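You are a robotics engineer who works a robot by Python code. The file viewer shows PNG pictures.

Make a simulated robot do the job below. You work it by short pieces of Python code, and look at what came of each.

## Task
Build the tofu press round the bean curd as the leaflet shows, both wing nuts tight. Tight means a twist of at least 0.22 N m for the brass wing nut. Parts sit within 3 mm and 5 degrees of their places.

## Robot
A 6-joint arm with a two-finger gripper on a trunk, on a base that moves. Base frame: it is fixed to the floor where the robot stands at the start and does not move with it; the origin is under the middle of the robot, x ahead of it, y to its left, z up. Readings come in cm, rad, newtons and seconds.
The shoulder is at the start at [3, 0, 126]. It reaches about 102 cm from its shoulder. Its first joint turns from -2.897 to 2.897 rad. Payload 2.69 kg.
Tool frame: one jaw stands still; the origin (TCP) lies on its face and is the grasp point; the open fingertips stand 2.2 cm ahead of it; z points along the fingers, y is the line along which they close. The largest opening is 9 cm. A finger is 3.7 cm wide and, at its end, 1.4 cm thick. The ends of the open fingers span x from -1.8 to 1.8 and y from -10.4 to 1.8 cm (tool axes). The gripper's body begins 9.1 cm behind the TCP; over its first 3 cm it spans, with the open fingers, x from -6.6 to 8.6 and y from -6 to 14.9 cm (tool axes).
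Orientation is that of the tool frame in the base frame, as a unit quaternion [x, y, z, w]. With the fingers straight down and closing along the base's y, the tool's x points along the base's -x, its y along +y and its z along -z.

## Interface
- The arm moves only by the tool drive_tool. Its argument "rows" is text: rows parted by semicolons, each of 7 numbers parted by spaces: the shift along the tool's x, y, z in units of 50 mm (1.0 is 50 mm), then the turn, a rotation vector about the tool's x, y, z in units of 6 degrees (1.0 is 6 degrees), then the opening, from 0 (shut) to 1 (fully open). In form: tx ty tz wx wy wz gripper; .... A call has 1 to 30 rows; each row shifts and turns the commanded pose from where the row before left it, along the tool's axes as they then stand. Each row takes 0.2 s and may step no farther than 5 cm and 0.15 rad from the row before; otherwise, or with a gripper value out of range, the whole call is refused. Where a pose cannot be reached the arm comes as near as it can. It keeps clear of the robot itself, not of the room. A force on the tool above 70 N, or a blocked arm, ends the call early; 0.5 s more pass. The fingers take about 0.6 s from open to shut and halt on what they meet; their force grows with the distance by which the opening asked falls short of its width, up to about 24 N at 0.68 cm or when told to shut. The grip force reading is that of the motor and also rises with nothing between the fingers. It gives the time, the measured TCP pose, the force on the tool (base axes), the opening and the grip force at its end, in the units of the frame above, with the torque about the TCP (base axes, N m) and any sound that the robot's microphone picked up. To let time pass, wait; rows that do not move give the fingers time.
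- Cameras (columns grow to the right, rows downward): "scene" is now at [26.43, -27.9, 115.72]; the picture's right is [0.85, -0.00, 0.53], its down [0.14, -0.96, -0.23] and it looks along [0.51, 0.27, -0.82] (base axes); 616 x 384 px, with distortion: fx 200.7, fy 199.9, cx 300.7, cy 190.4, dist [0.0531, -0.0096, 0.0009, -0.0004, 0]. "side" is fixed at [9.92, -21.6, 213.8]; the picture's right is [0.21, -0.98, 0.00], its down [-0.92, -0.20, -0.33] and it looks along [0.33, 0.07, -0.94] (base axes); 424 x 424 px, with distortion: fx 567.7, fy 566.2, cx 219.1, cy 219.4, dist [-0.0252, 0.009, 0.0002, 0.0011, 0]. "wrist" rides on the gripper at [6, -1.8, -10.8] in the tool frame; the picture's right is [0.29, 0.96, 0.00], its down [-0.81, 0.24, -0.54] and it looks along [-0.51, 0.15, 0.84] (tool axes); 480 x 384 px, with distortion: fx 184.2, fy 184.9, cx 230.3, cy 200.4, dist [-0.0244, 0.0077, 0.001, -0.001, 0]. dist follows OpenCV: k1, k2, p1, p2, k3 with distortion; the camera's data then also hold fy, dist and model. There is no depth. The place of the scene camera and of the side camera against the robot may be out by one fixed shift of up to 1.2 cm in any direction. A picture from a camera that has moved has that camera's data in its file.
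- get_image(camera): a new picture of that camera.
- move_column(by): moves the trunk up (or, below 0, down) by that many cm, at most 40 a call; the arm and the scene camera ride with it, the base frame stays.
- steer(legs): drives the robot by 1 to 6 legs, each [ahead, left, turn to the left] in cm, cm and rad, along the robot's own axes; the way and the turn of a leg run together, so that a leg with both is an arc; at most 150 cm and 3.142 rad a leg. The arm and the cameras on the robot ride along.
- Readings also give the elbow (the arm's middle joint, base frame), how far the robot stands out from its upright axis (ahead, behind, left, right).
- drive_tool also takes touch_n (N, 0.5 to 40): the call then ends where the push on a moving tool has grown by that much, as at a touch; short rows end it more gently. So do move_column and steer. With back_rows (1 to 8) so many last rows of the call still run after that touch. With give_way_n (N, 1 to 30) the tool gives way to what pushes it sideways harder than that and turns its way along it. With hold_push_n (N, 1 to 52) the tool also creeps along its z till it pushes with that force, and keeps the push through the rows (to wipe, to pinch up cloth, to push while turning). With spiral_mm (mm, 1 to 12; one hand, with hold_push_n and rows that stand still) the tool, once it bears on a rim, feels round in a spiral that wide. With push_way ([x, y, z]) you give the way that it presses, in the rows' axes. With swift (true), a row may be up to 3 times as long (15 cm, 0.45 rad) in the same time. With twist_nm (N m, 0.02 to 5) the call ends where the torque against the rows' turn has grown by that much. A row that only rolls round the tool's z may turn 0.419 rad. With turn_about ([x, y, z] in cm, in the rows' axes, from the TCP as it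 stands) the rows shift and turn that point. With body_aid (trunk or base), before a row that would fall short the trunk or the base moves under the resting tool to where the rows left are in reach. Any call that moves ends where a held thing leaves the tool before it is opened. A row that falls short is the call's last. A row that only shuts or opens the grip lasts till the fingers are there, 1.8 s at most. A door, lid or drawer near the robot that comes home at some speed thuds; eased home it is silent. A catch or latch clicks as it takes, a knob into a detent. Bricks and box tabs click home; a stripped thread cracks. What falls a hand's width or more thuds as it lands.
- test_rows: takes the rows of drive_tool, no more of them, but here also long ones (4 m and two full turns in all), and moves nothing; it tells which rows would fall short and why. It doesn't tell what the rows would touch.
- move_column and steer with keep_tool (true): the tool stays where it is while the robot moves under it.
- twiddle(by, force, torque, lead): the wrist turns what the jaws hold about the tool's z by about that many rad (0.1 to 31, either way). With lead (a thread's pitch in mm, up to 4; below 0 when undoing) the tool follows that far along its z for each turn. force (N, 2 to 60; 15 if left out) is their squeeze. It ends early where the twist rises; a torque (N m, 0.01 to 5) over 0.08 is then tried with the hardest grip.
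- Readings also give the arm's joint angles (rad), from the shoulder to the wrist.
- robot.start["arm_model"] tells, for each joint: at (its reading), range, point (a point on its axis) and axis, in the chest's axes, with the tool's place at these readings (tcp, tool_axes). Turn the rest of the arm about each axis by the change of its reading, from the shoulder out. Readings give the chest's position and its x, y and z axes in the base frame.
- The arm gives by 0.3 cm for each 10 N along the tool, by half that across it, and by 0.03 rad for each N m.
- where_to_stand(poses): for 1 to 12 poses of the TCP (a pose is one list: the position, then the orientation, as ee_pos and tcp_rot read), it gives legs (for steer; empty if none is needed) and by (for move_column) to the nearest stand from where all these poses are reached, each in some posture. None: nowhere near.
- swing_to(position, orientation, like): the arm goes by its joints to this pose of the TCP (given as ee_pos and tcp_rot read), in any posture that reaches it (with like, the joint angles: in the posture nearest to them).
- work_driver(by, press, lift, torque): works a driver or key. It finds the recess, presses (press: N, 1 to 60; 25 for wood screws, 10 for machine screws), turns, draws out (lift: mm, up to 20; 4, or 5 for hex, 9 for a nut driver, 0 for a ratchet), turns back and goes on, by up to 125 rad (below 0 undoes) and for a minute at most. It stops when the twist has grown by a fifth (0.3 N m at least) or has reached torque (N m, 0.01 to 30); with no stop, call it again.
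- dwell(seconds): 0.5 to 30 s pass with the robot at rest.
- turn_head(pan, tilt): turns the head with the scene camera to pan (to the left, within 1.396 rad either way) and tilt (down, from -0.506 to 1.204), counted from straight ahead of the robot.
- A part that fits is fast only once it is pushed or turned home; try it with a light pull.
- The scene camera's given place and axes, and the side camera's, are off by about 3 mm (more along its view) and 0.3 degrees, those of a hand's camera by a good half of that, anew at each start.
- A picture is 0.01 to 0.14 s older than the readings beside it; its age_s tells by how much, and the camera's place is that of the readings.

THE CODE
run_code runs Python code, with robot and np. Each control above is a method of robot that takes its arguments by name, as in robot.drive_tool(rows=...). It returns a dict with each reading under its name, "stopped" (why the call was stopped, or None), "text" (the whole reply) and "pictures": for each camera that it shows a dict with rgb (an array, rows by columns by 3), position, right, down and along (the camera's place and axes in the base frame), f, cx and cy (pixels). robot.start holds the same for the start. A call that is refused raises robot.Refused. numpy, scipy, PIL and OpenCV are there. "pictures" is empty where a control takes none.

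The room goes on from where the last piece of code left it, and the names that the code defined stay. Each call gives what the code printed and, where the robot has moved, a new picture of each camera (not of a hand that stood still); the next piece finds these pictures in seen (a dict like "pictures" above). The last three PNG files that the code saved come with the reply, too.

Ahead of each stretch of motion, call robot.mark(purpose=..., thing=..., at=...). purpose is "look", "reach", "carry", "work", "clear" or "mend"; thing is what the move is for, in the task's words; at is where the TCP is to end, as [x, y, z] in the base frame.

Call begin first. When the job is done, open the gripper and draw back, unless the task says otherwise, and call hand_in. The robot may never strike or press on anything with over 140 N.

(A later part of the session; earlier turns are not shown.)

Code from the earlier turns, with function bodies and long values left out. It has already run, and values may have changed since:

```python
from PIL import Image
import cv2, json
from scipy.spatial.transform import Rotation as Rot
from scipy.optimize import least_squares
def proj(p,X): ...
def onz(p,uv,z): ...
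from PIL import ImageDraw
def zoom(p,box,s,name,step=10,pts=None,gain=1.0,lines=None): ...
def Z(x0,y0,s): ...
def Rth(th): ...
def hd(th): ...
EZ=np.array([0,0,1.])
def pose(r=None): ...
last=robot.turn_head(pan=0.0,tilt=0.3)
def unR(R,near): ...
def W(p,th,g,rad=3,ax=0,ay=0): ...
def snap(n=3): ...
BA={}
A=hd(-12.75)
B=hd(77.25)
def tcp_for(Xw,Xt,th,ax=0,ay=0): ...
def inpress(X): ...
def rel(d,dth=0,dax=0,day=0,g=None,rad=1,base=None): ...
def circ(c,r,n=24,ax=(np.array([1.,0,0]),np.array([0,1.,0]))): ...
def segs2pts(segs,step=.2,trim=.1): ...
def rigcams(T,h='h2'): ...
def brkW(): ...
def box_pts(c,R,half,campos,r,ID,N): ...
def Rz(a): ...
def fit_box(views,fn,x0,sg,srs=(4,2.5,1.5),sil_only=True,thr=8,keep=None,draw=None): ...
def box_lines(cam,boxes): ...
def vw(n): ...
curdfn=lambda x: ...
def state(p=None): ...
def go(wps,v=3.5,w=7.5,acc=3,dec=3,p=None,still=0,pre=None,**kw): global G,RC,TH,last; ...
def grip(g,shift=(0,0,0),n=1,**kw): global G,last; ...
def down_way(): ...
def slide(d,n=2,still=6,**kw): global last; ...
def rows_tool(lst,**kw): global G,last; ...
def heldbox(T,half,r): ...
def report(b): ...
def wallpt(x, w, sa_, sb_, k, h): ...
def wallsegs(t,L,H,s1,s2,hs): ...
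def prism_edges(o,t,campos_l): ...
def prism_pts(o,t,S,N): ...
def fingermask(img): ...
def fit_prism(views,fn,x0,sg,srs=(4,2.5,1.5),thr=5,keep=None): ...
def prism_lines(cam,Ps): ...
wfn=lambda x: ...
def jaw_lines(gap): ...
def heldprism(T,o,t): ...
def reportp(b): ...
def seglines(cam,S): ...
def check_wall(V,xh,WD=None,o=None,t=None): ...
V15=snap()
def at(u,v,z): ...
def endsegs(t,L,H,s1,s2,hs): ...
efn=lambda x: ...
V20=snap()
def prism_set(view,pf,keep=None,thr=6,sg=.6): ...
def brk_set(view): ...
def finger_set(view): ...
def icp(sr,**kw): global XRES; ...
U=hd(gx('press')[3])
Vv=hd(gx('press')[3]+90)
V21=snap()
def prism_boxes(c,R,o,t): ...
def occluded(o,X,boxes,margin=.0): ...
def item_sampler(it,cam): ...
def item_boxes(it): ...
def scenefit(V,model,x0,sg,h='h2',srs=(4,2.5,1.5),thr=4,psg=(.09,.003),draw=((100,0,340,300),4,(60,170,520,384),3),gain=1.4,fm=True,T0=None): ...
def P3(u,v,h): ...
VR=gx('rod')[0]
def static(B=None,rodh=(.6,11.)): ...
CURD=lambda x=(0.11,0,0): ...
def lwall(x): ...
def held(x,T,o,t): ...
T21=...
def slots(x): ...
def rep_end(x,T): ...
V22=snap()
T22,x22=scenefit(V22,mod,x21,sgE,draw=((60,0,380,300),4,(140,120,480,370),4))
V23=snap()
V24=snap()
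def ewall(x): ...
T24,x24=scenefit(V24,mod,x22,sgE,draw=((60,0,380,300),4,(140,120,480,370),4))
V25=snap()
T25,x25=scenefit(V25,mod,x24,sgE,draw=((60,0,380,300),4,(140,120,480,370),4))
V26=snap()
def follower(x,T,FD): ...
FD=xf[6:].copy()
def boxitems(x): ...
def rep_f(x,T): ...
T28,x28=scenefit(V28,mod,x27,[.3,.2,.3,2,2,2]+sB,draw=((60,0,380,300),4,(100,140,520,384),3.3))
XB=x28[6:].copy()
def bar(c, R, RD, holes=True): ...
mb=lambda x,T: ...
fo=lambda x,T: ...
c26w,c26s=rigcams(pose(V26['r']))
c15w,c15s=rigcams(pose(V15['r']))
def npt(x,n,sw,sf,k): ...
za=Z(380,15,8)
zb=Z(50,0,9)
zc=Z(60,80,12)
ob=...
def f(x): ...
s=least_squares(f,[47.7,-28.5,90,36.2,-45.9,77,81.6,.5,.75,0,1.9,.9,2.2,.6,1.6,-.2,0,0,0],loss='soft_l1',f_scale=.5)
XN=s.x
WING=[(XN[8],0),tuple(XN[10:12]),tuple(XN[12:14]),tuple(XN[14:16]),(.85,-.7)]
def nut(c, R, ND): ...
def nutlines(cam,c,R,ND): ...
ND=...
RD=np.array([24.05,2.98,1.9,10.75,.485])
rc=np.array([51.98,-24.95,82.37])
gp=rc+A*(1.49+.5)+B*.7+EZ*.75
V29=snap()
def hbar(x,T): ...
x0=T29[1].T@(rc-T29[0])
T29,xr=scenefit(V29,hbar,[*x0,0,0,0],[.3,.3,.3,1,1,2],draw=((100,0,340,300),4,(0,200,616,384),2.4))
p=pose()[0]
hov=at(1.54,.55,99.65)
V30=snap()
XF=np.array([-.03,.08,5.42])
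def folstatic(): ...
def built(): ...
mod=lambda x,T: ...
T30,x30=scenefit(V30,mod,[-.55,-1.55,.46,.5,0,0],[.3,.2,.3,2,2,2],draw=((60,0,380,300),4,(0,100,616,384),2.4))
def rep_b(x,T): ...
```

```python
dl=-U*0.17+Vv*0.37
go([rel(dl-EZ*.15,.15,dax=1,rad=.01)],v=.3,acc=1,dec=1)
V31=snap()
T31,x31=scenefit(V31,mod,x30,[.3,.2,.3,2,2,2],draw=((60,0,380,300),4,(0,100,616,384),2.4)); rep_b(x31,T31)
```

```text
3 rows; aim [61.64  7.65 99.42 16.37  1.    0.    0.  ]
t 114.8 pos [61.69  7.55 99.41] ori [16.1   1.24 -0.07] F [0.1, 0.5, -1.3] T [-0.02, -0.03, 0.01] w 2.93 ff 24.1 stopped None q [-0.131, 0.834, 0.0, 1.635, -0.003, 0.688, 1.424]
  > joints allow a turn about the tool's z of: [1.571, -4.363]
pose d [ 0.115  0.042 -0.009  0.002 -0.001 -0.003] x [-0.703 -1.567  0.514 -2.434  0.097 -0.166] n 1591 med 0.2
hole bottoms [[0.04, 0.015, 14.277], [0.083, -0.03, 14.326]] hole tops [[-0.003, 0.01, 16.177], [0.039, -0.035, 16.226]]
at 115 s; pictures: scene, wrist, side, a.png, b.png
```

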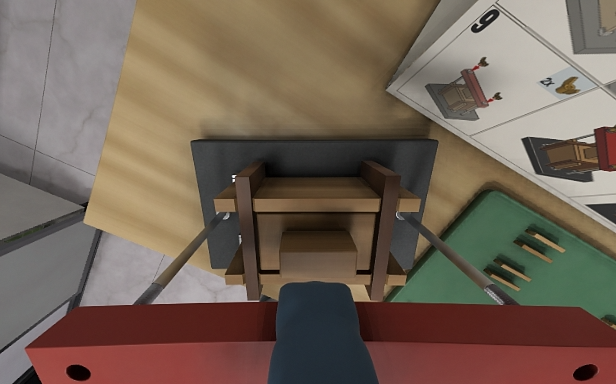

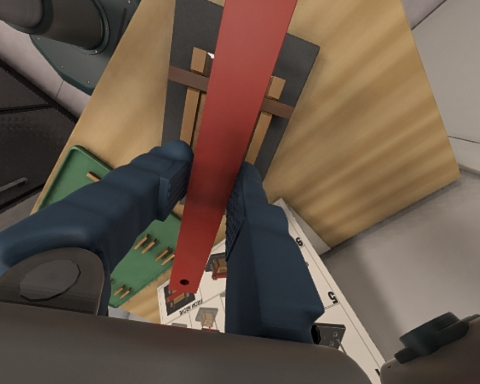

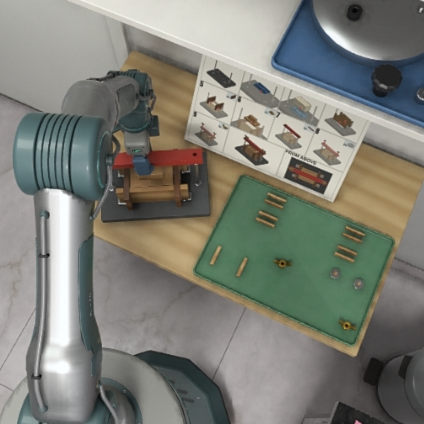

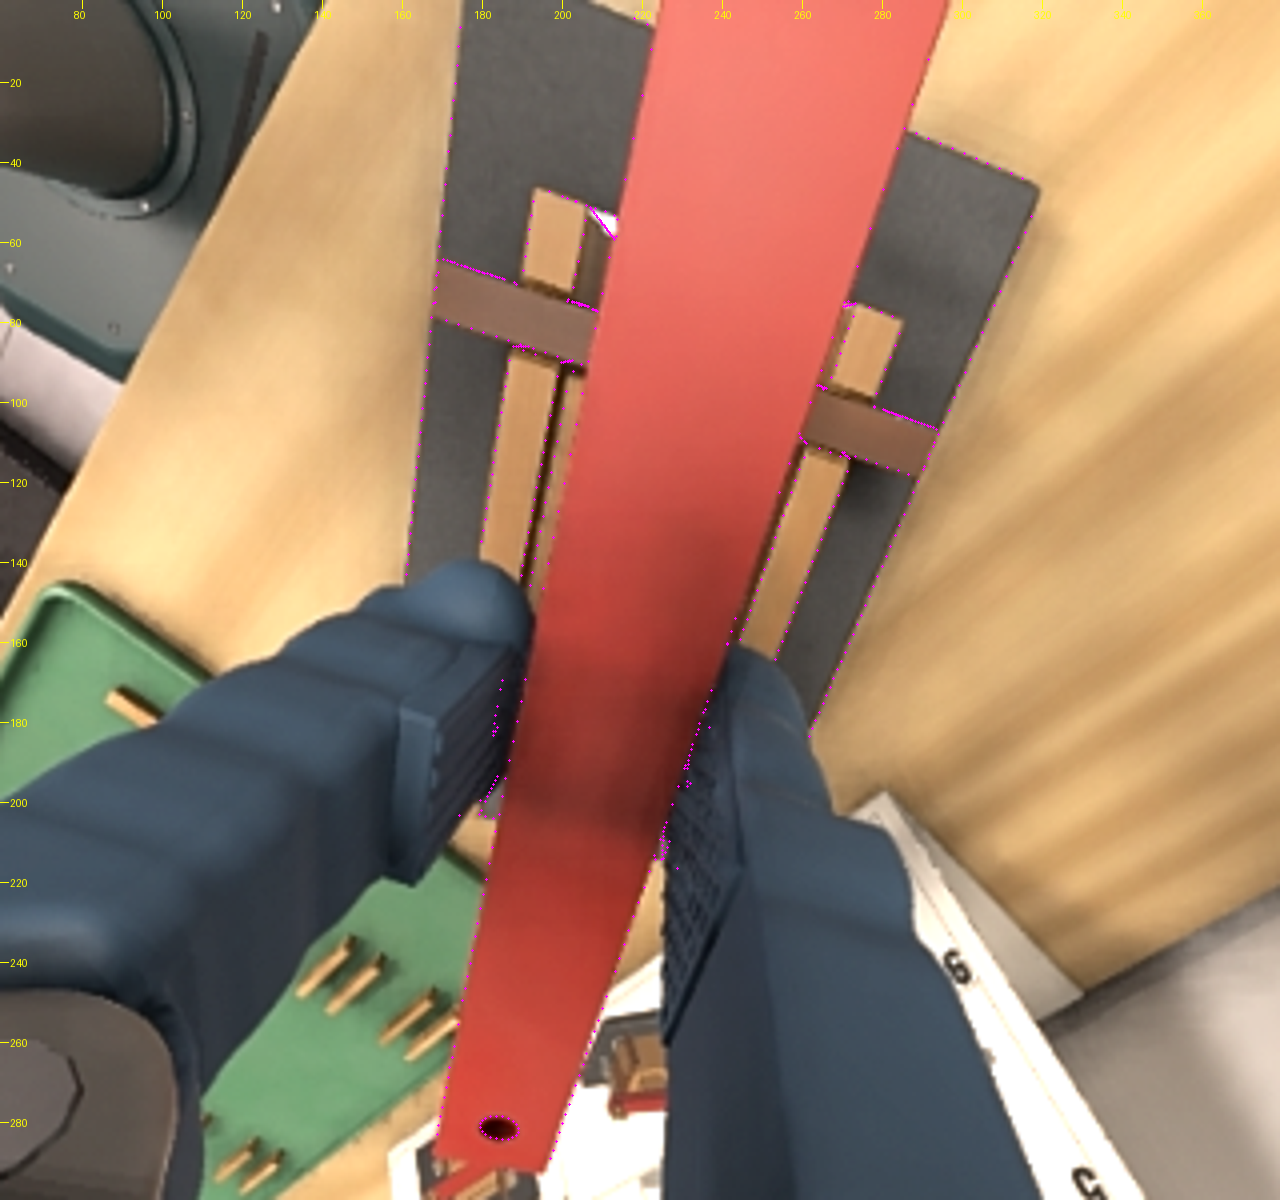

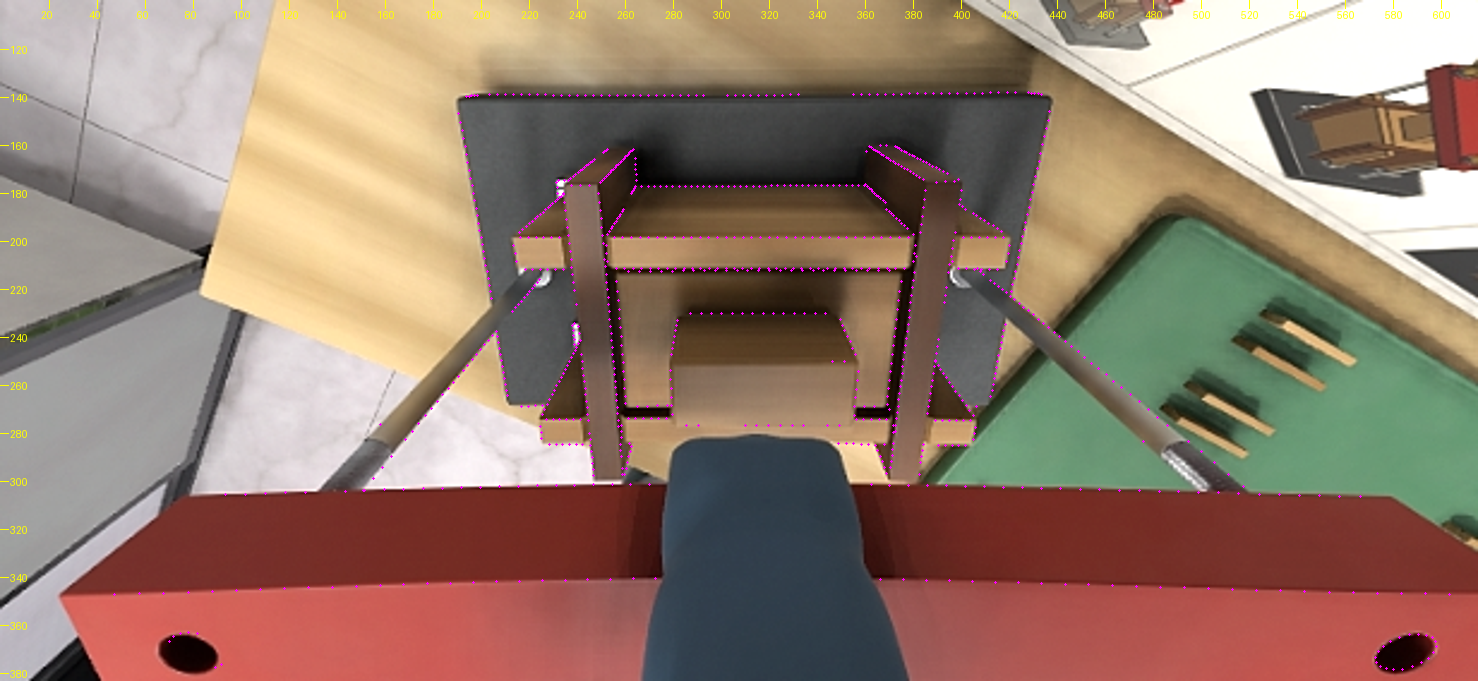

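```python
def hbar2(x,T):
    p,R=T; return bar(p+R@x[:3],R@Rot.from_rotvec(np.radians(x[3:6])).as_matrix(),x[6:11])
for V in (V30,V31):
    T,xb=scenefit(V,hbar2,[-.6,-1.55,.46,.3,0,0,24.05,2.98,2.0,10.75,.485],[.3,.2,.3,.6,2,2,.05,.05,.15,.02,.02],srs=(5,3,2),psg=(.01,.0005),draw=((130,0,330,300),4,(0,280,616,384),2.4),fm=False)
cw,cs=rigcams(T); it=hbar2(xb,T)
L=lambda cam:box_lines(cam,[it[0][1:]])+[proj(cam,circ(i[1],i[3],24,(i[2][:,0],i[2][:,1]))) for i in it[1:]]
zoom(V31['scene'],(10,280,170,384),8,'a.png',gain=1.6,lines=L(cs))
zoom(V31['scene'],(456,280,616,384),8,'b.png',gain=1.6,lines=L(cs))
zoom(V31['wrist'],(150,230,230,305),12,'c.png',gain=1.4,lines=L(cw))
```

```text
pose d [ 0.  0.  0. -0.  0.  0.] x [-0.626 -1.559  0.454 -0.073  0.166 -0.117 24.05   2.972  1.979 10.753  0.482] n 275 med 0.13
pose d [ 0.  0.  0. -0.  0. -0.] x [-0.619 -1.562  0.454 -0.036  0.138 -0.149 24.05   2.966  1.983 10.756  0.482] n 269 med 0.13
at 115 s; pictures: a.png, b.png, c.png
```

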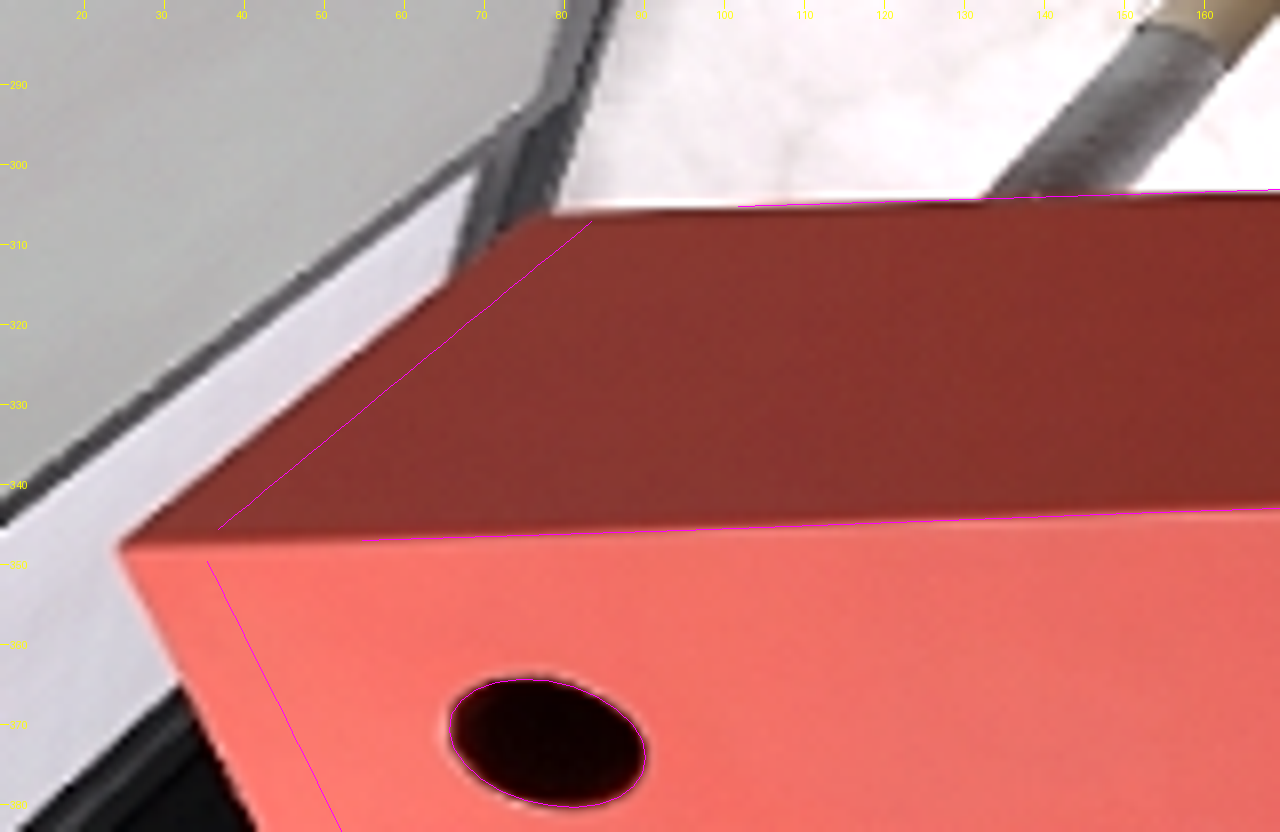

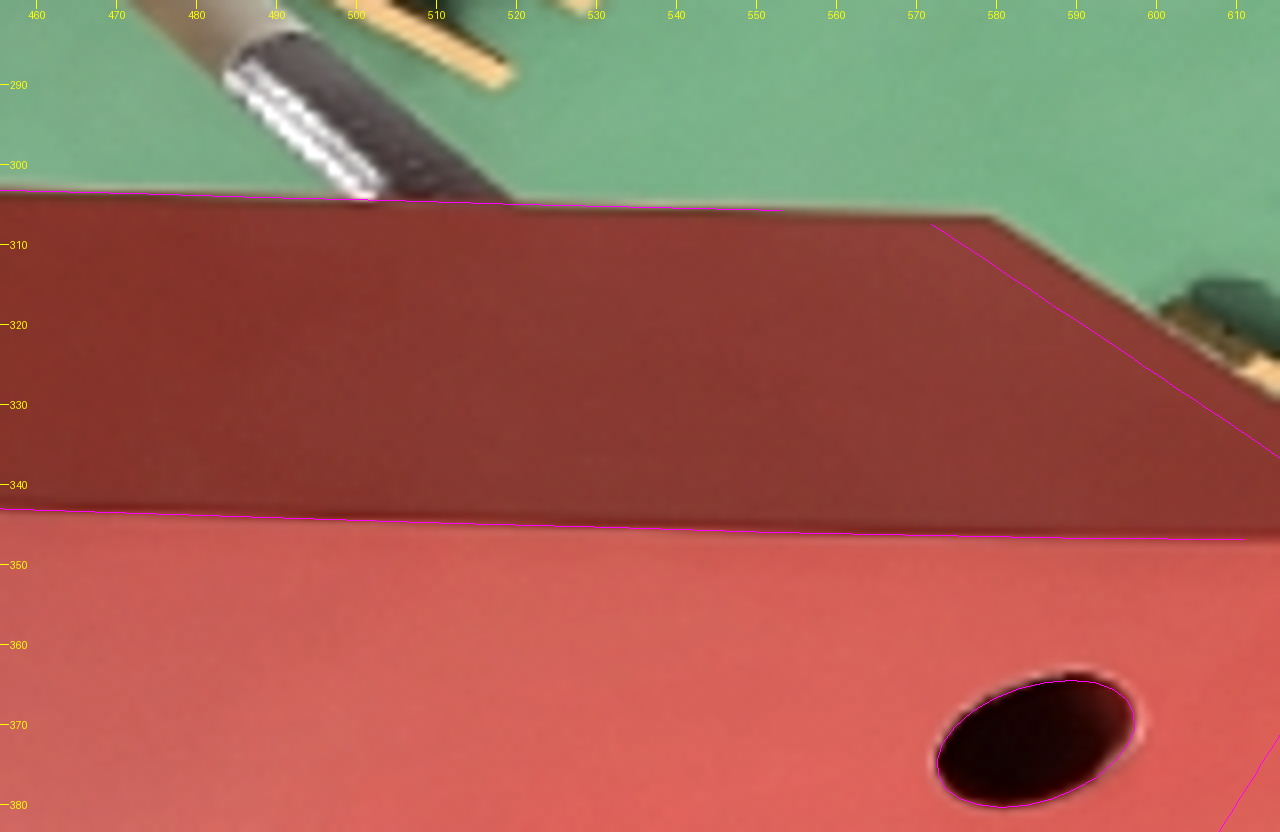

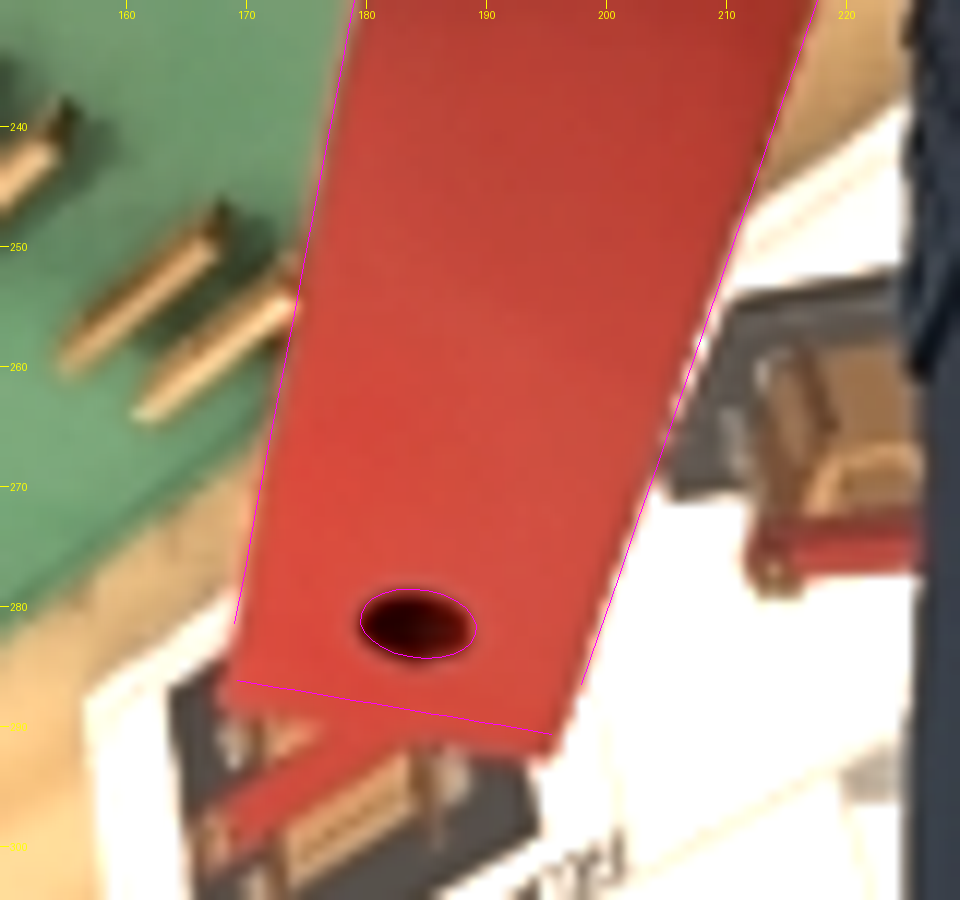

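```python
T,xb=scenefit(V31,hbar2,[-.62,-1.56,.454,0,0.15,-.13,24.85,2.97,1.98,10.755,.482],[.1,.1,.1,.6,1,1,.2,.05,.05,.02,.02],srs=(3,2),psg=(.01,.0005),draw=None,fm=False)
RD=xb[6:].copy(); xb=xb[:6].copy()
T31,x31=scenefit(V31,mod,xb,[.005,.005,.005,.02,.02,.02],draw=None,srs=(3,2,1.5)); rep_b(x31,T31); print(np.round(unR(T31[1],16),2))
```

```text
pose d [ 0.  0.  0. -0.  0. -0.] x [-0.619 -1.562  0.456 -0.133  0.137 -0.152 24.91   2.967  1.98  10.759  0.482] n 289 med 0.13
pose d [ 0.113  0.042 -0.009  0.002 -0.001 -0.003] x [-0.619 -1.562  0.456 -0.133  0.136 -0.151] n 1637 med 0.15
hole bottoms [[-0.036, 0.092, 14.247], [0.012, 0.065, 14.311]] hole tops [[-0.002, 0.086, 16.226], [0.047, 0.059, 16.291]]
[15.94  1.12  0.03]
at 115 s; pictures: none, as the robot has not moved
```

```python
dl=-Vv*0.075
go([rel(dl-EZ*.08,0,rad=.02),rel(dl-EZ*4.95,0)],v=.45,acc=4,dec=2,touch_n=4)
V32=snap()
T32,x32=scenefit(V32,mod,xb,[.03,.03,.03,.3,1,.3],draw=((60,0,380,300),4,(0,100,616,384),2.4)); rep_b(x32,T32)
```

```text
14 rows; aim [61.71  7.48 94.46 16.37  1.    0.    0.  ]
t 118.2 pos [61.7   7.62 94.9 ] ori [16.1   1.24 -0.07] F [-1.4, -0.6, -1.8] T [0.04, 0.0, 0.01] w 2.93 ff 23.6 stopped stopped in row 14: the force on the tool changed by as much as was asked; the commanded pose now lies on the row's line, as far along as the tool got q [-0.129, 0.92, 0.0, 1.618, -0.003, 0.62, 1.422]
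  > joints allow a turn about the tool's z of: [1.571, -4.363]
  > stopped in row 14: the force on the tool changed by as much as was asked; the commanded pose now lies on the row's line, as far along as the tool got
pose d [ 0.15  -0.049 -0.109  0.001 -0.003 -0.002] x [-0.611 -1.563  0.457 -0.155  0.111 -0.164] n 1460 med 0.21
hole bottoms [[0.019, 0.061, 9.654], [0.04, 0.034, 9.681]] hole tops [[0.05, 0.058, 11.634], [0.071, 0.031, 11.661]]
at 118 s; pictures: scene, wrist, side, a.png, b.png
```

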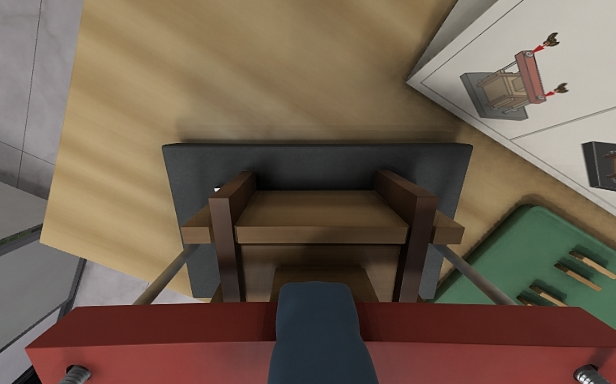

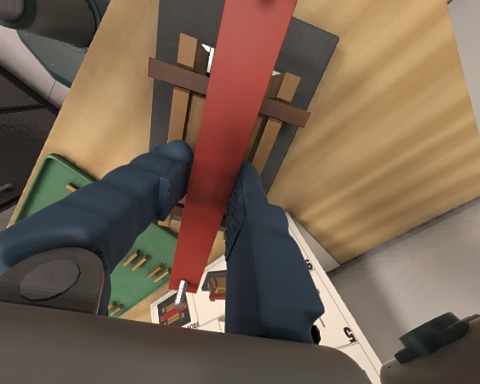

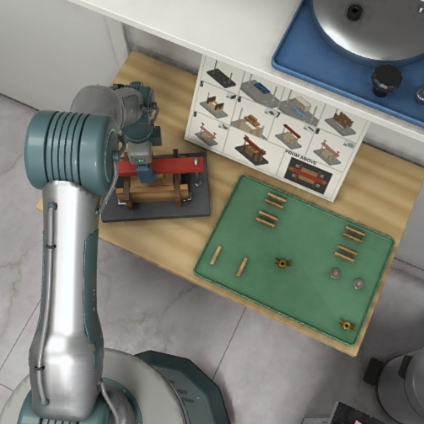

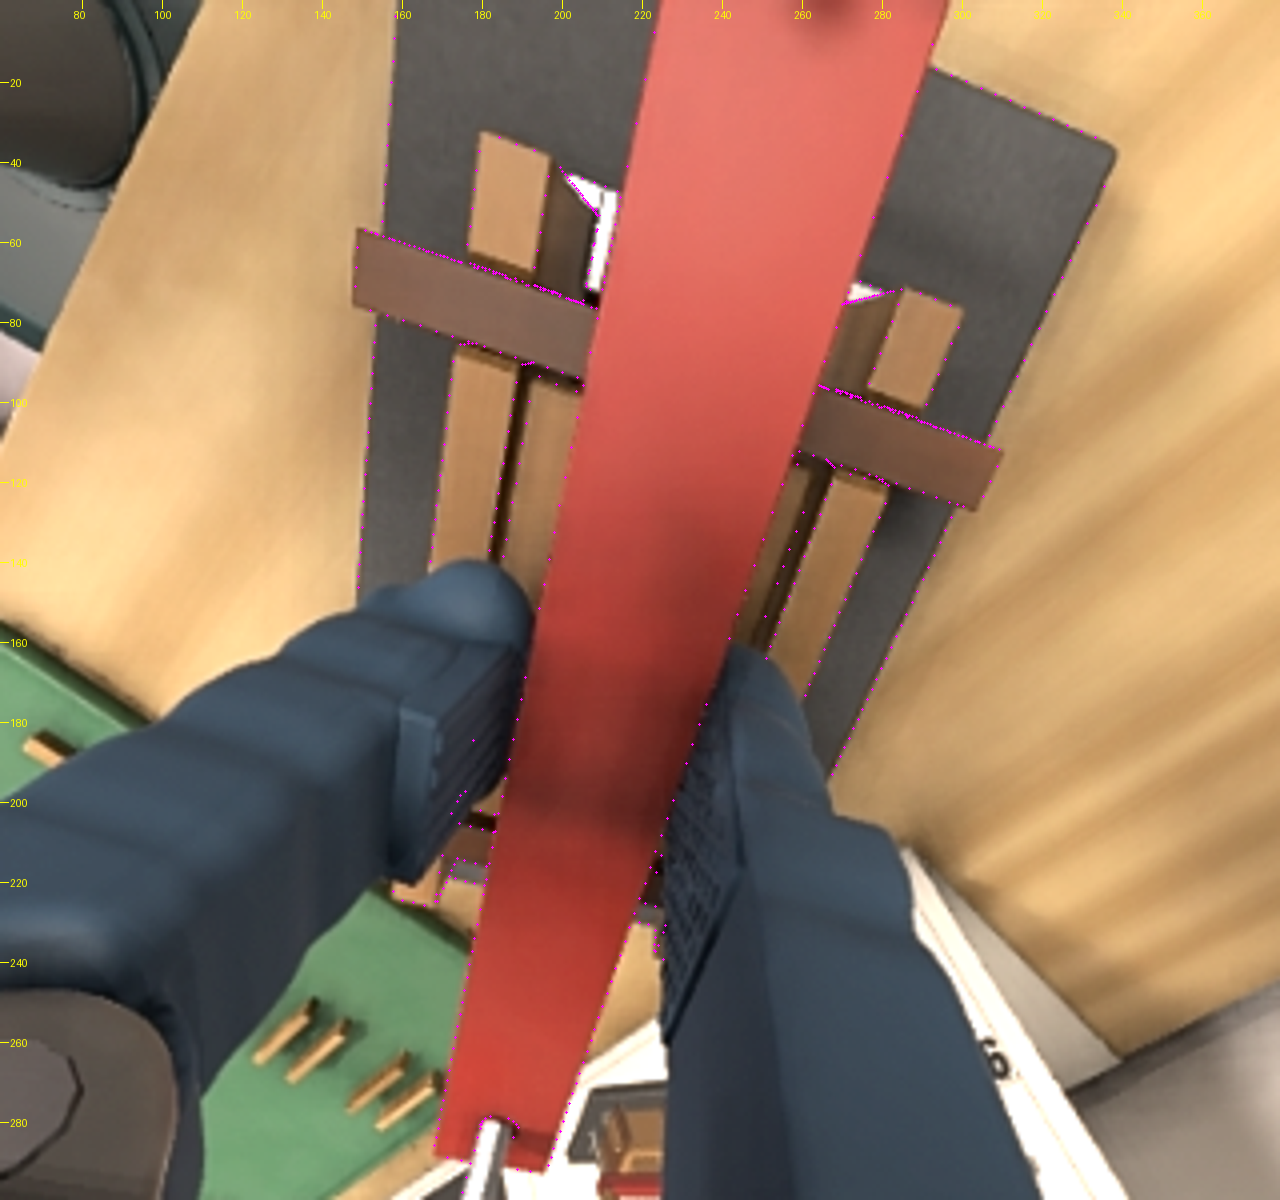

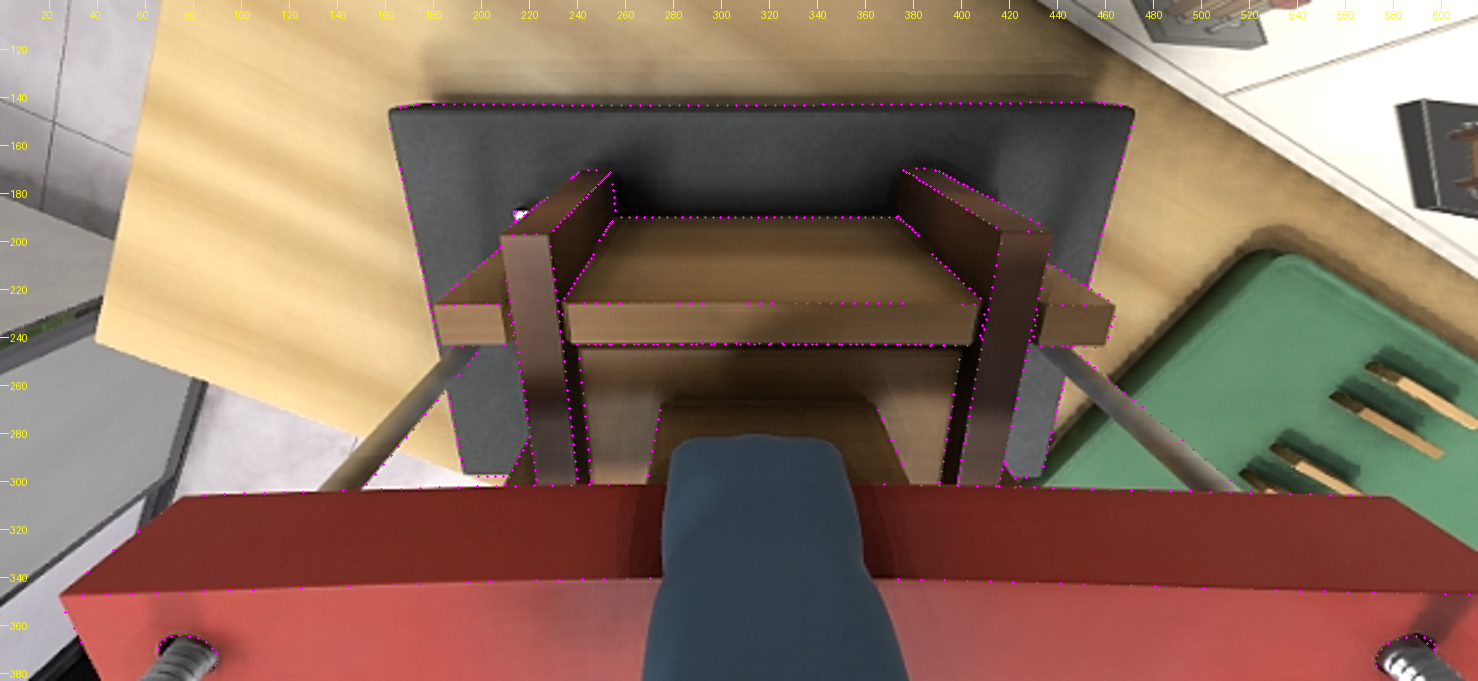

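```python
I3=np.eye(3)
def washer(c,R,D,bottom=True): # c: top centre, R[:,2] up; D: r out, r hole, thickness
    return [('o',c,R,D[0],32),('o',c,R,D[1],16)]
zw=Z(395,295,12)
c=onz(c26s,[zw(567,447)],81.45)[0]; print(c)
T,xw=scenefit(V26,lambda x,T:washer(x[:3],I3,x[3:]),[*c,1.35,.46],[.3,.3,.3,.1,.05],psg=(.01,.0005),draw=((160,215,215,260),16,(395,295,475,384),12),srs=(4,3,2,1.5),thr=10)
for V in(V20,V23,V29):
    T,x_=scenefit(V,lambda x,T:washer(np.r_[x[:2],xw[2]],I3,xw[3:])+washer(np.r_[x[2:4],xw[2]],I3,xw[3:]),[*xw[:2],*(xw[:2]+BA['P']['wash2'][:2]-BA['P']['wash1'][:2])],[.3]*4,psg=(.01,.0005),draw=None,thr=10)
L=[proj(c26s,circ(xw[:3]-EZ*d,xw[3],40)) for d in(0,.3,.4)]+[proj(c26s,circ(np.r_[xw[:2],z],.8,40)) for z in(80.3,80.45)]
zoom(V26['scene'],(395,295,475,384),12,'c.png',gain=1.9,lines=L)
```

```text
[ 47.88767564 -41.4202159   81.45      ]
pose d [ 0. -0. -0.  0.  0.  0.] x [ 47.857 -41.367  81.494   1.212   0.435] n 107 med 0.13
pose d [-0. -0.  0. -0.  0.  0.] x [ 47.863 -41.364  46.489 -47.234] n 50 med 0.24
pose d [ 0.  0. -0.  0. -0. -0.] x [ 47.778 -41.497  46.469 -47.313] n 90 med 0.24
pose d [ 0. -0.  0. -0.  0.  0.] x [ 47.791 -41.329  46.489 -47.234] n 28 med 0.13
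at 118 s; pictures: a.png, b.png, c.png
```

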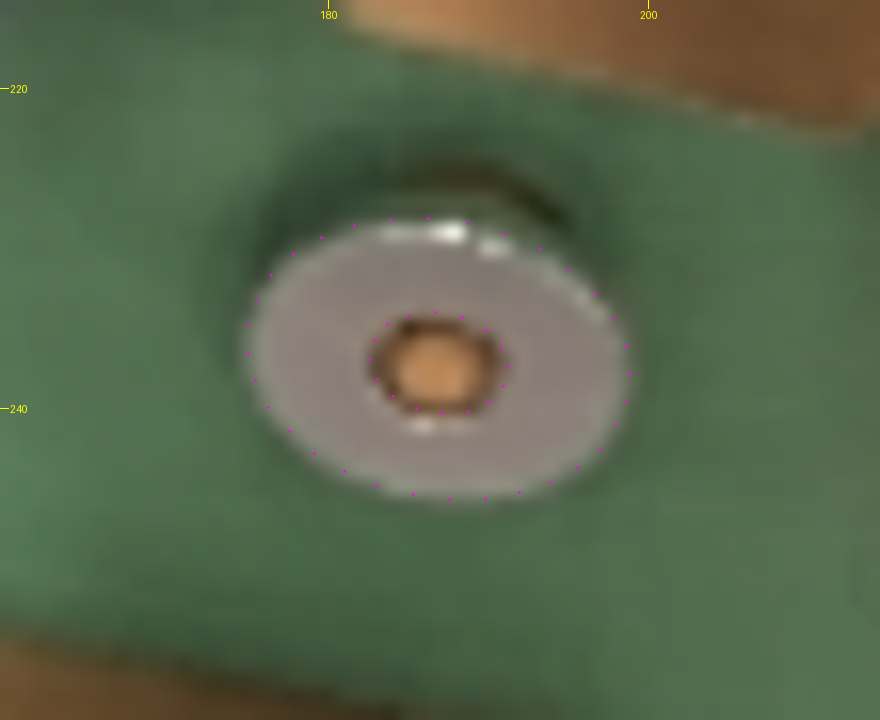

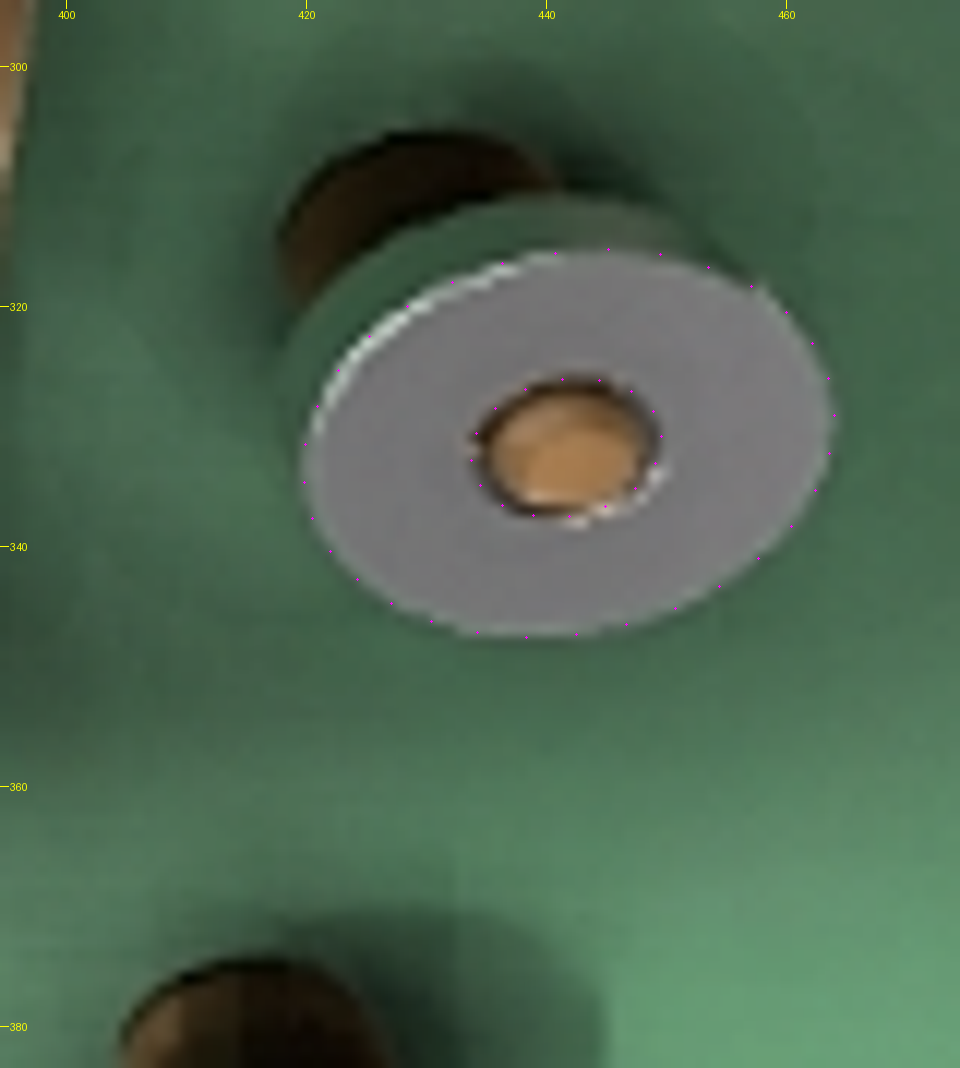

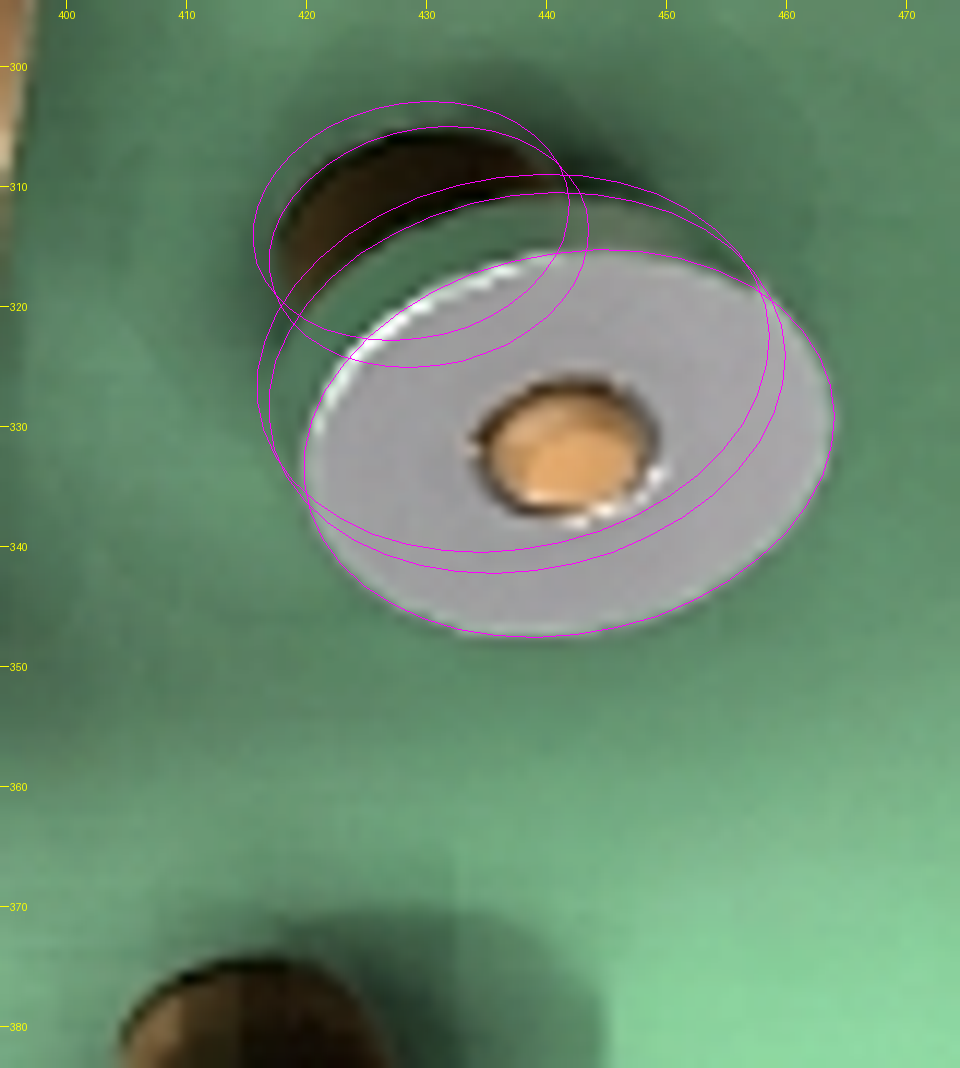

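```python
def unwrap(cam,img,s,h0=10.5,h1=14.6,name='a.png',gain=1.5):
    c=P3(0,s*VR,0); v=c-cam['position']; v[2]=0; v/=np.linalg.norm(v); n=np.cross(EZ,v)
    hh=np.arange(h1,h0,-.004); ww=np.arange(-.7,.7,.004); Wg,Hg=np.meshgrid(ww,hh)
    dep=-np.sqrt(np.clip(.4**2-Wg**2,0,None))
    X=c+Wg[...,None]*n+Hg[...,None]*EZ+dep[...,None]*v
    uv=proj(cam,X.reshape(-1,3)).reshape(*Wg.shape,2).astype(np.float32)
    im=np.clip(cv2.remap(img,uv[...,0],uv[...,1],cv2.INTER_CUBIC)*gain,0,255).astype(np.uint8)
    I=Image.fromarray(im); d=ImageDraw.Draw(I)
    for h in np.arange(h0,h1,.5): y=(h1-h)/.004; d.line([0,y,12,y],fill=(255,255,0)); d.text((14,y-5),f'{h:.1f}',fill=(255,255,0))
    return I
ims=[unwrap(rigcams(T22)[0],V22['wrist']['rgb'],-1),unwrap(rigcams(T25)[0],V25['wrist']['rgb'],1),unwrap(rigcams(T21)[0],V21['wrist']['rgb'],-1),unwrap(rigcams(T24)[1],V24['scene']['rgb'],1)]
Image.fromarray(np.hstack([np.array(i) for i in ims])).save('a.png')
zoom(V22['wrist'],(295,245,355,320),14,'b.png',gain=1.5)
zoom(V24['scene'],(275,210,320,270),16,'c.png',gain=1.5)
```

```text
at 118 s; pictures: a.png, b.png, c.png
```

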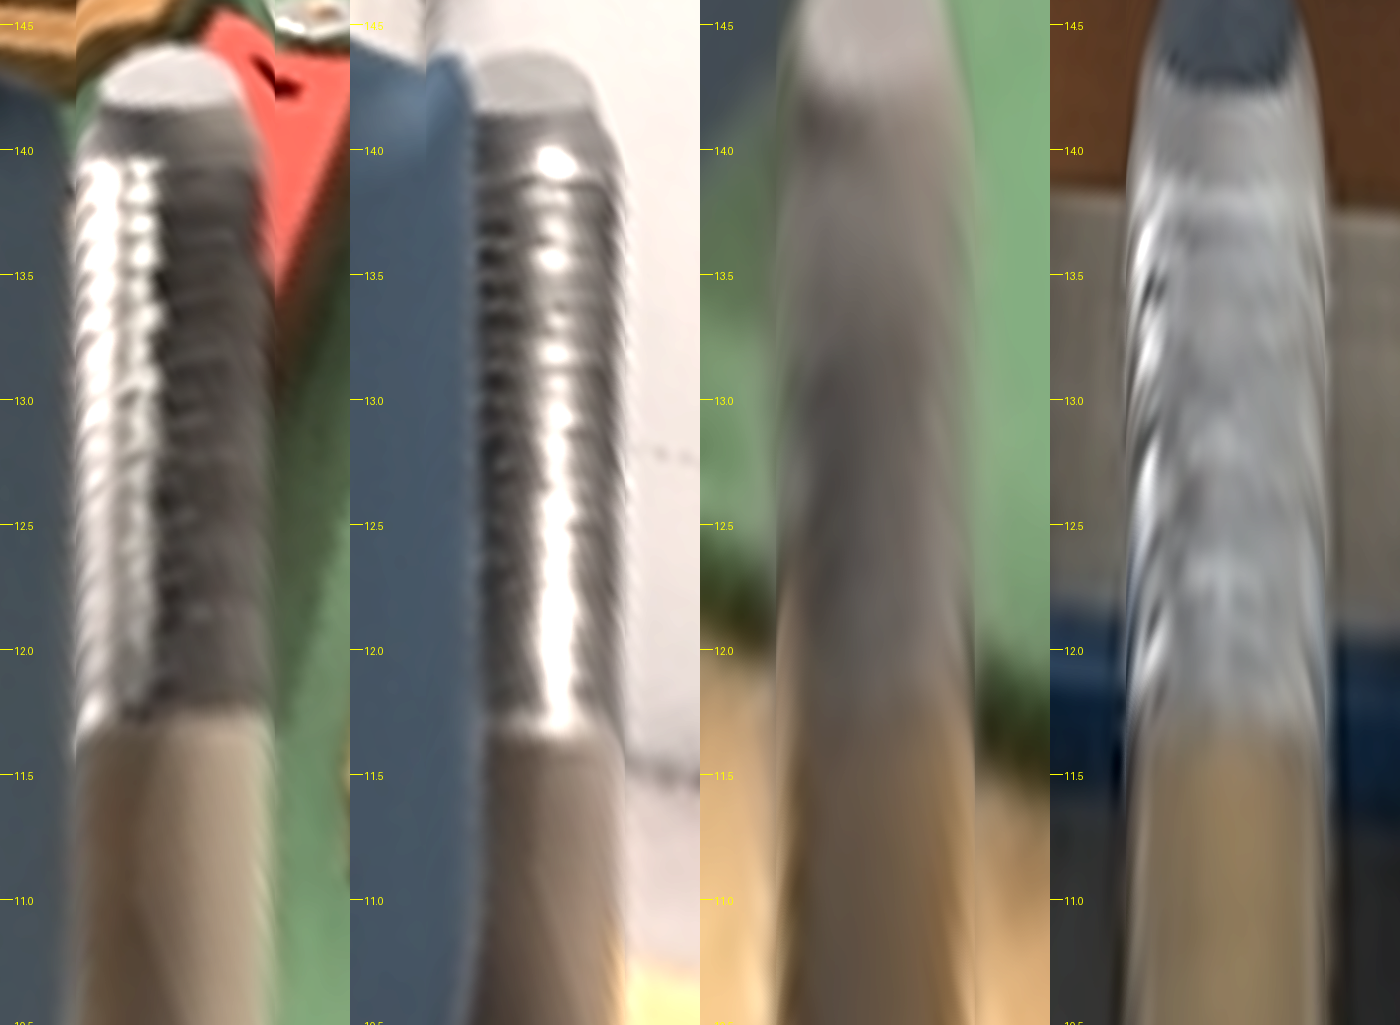

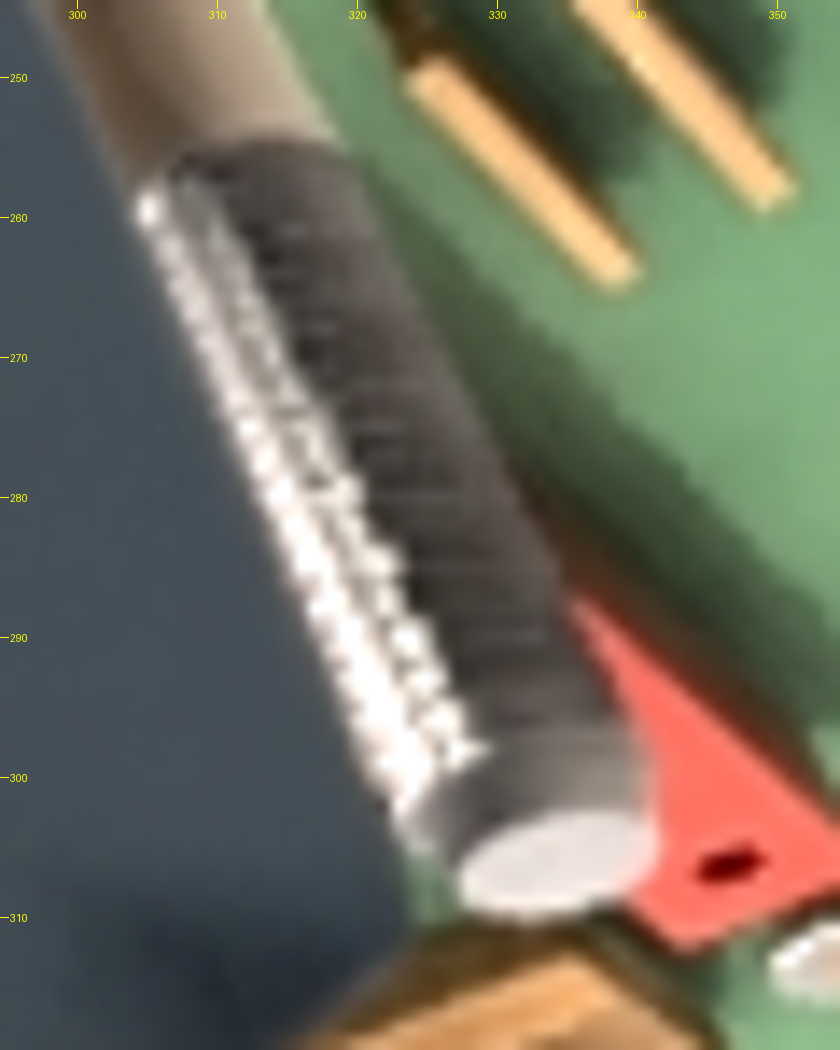

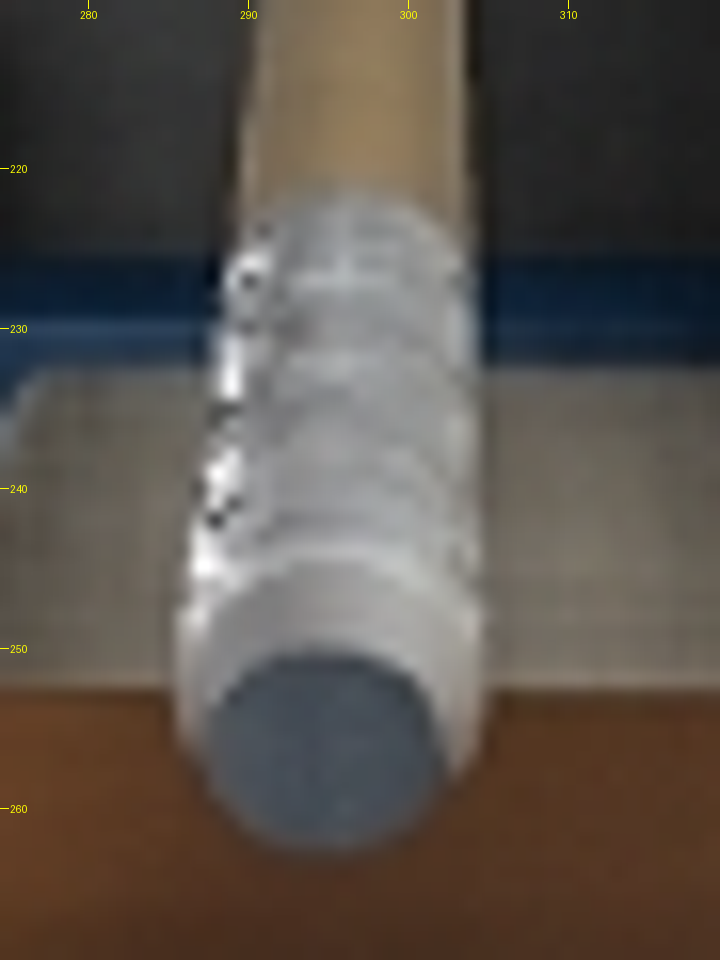

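```python
WA=np.array([1.21,.435,.3]); W1=np.array([47.83,-41.39,81.49]); W2=np.array([46.48,-47.28,81.49])
gp=tcp_for(W1,[0,-1.78,1.5],-12.75,-3)
robot.mark(purpose="clear",thing="red bar",at=[62,7.6,98.5])
grip(3.9)
robot.mark(purpose="reach",thing="first washer",at=[float(x) for x in gp])
p=T32[0]
go([W(p+U*.3+EZ*.7,16.3,4.0,.3,ax=1),W(p+U*.3+EZ*3.8,16.3,4,1.5),W(at(-8.5,-1.5,98.8),10,3.8,5),W([51,-30,92],-10,3.6,6,ax=-3),W(gp+EZ*4,-12.75,3.6,2.5,ax=-3),W(gp,-12.75,3.6,ax=-3)],p=p,v=4,acc=4,dec=4)
V33=snap()
def hwash(x,T):
    p,R=T; return washer(p+R@x[:3],R@Rot.from_rotvec(np.radians([x[3],x[4],0])).as_matrix(),WA)
T33=pose(); x0=T33[1].T@(W1-T33[0]); print(x0)
T33,xw=scenefit(V33,hwash,[*x0,3,0],[.3,.3,.15,.3,.3],draw=((160,120,280,220),10,(200,220,420,384),5),thr=10,srs=(5,3,2,1.5),psg=(.01,.0005))
```

```text
t 119.0 pos [61.67  7.62 94.86] ori [16.1   1.24 -0.07] F [-0.5, 0.0, 0.8] T [-0.01, -0.01, -0.02] w 3.92 ff 0.1 stopped None q [-0.129, 0.92, 0.0, 1.618, -0.005, 0.62, 1.424]
  > mean force: [-0.2, -0.16, -0.24]
  > joints allow a turn about the tool's z of: [1.571, -4.363]
20 rows; aim [ 49.49 -41.76  83.08 -12.75  -3.     0.     3.6 ]
t 124.2 pos [ 49.27 -41.66  83.  ] ori [-12.75  -2.67   0.22] F [-0.5, 2.0, -0.2] T [-0.03, 0.02, 0.01] w 3.61 ff 0.0 stopped None q [0.745, 1.18, 0.0, 1.447, 0.061, 0.471, 0.993]
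  > joints allow a turn about the tool's z of: [1.92, -4.014]
[-0.06008613 -1.53274548  1.4400281 ]
pose d [ 0.  0.  0. -0. -0. -0.] x [-0.004 -1.496  1.525  3.     0.005] n 48 med 0.13
at 124 s; pictures: scene, wrist, side, a.png, b.png
```

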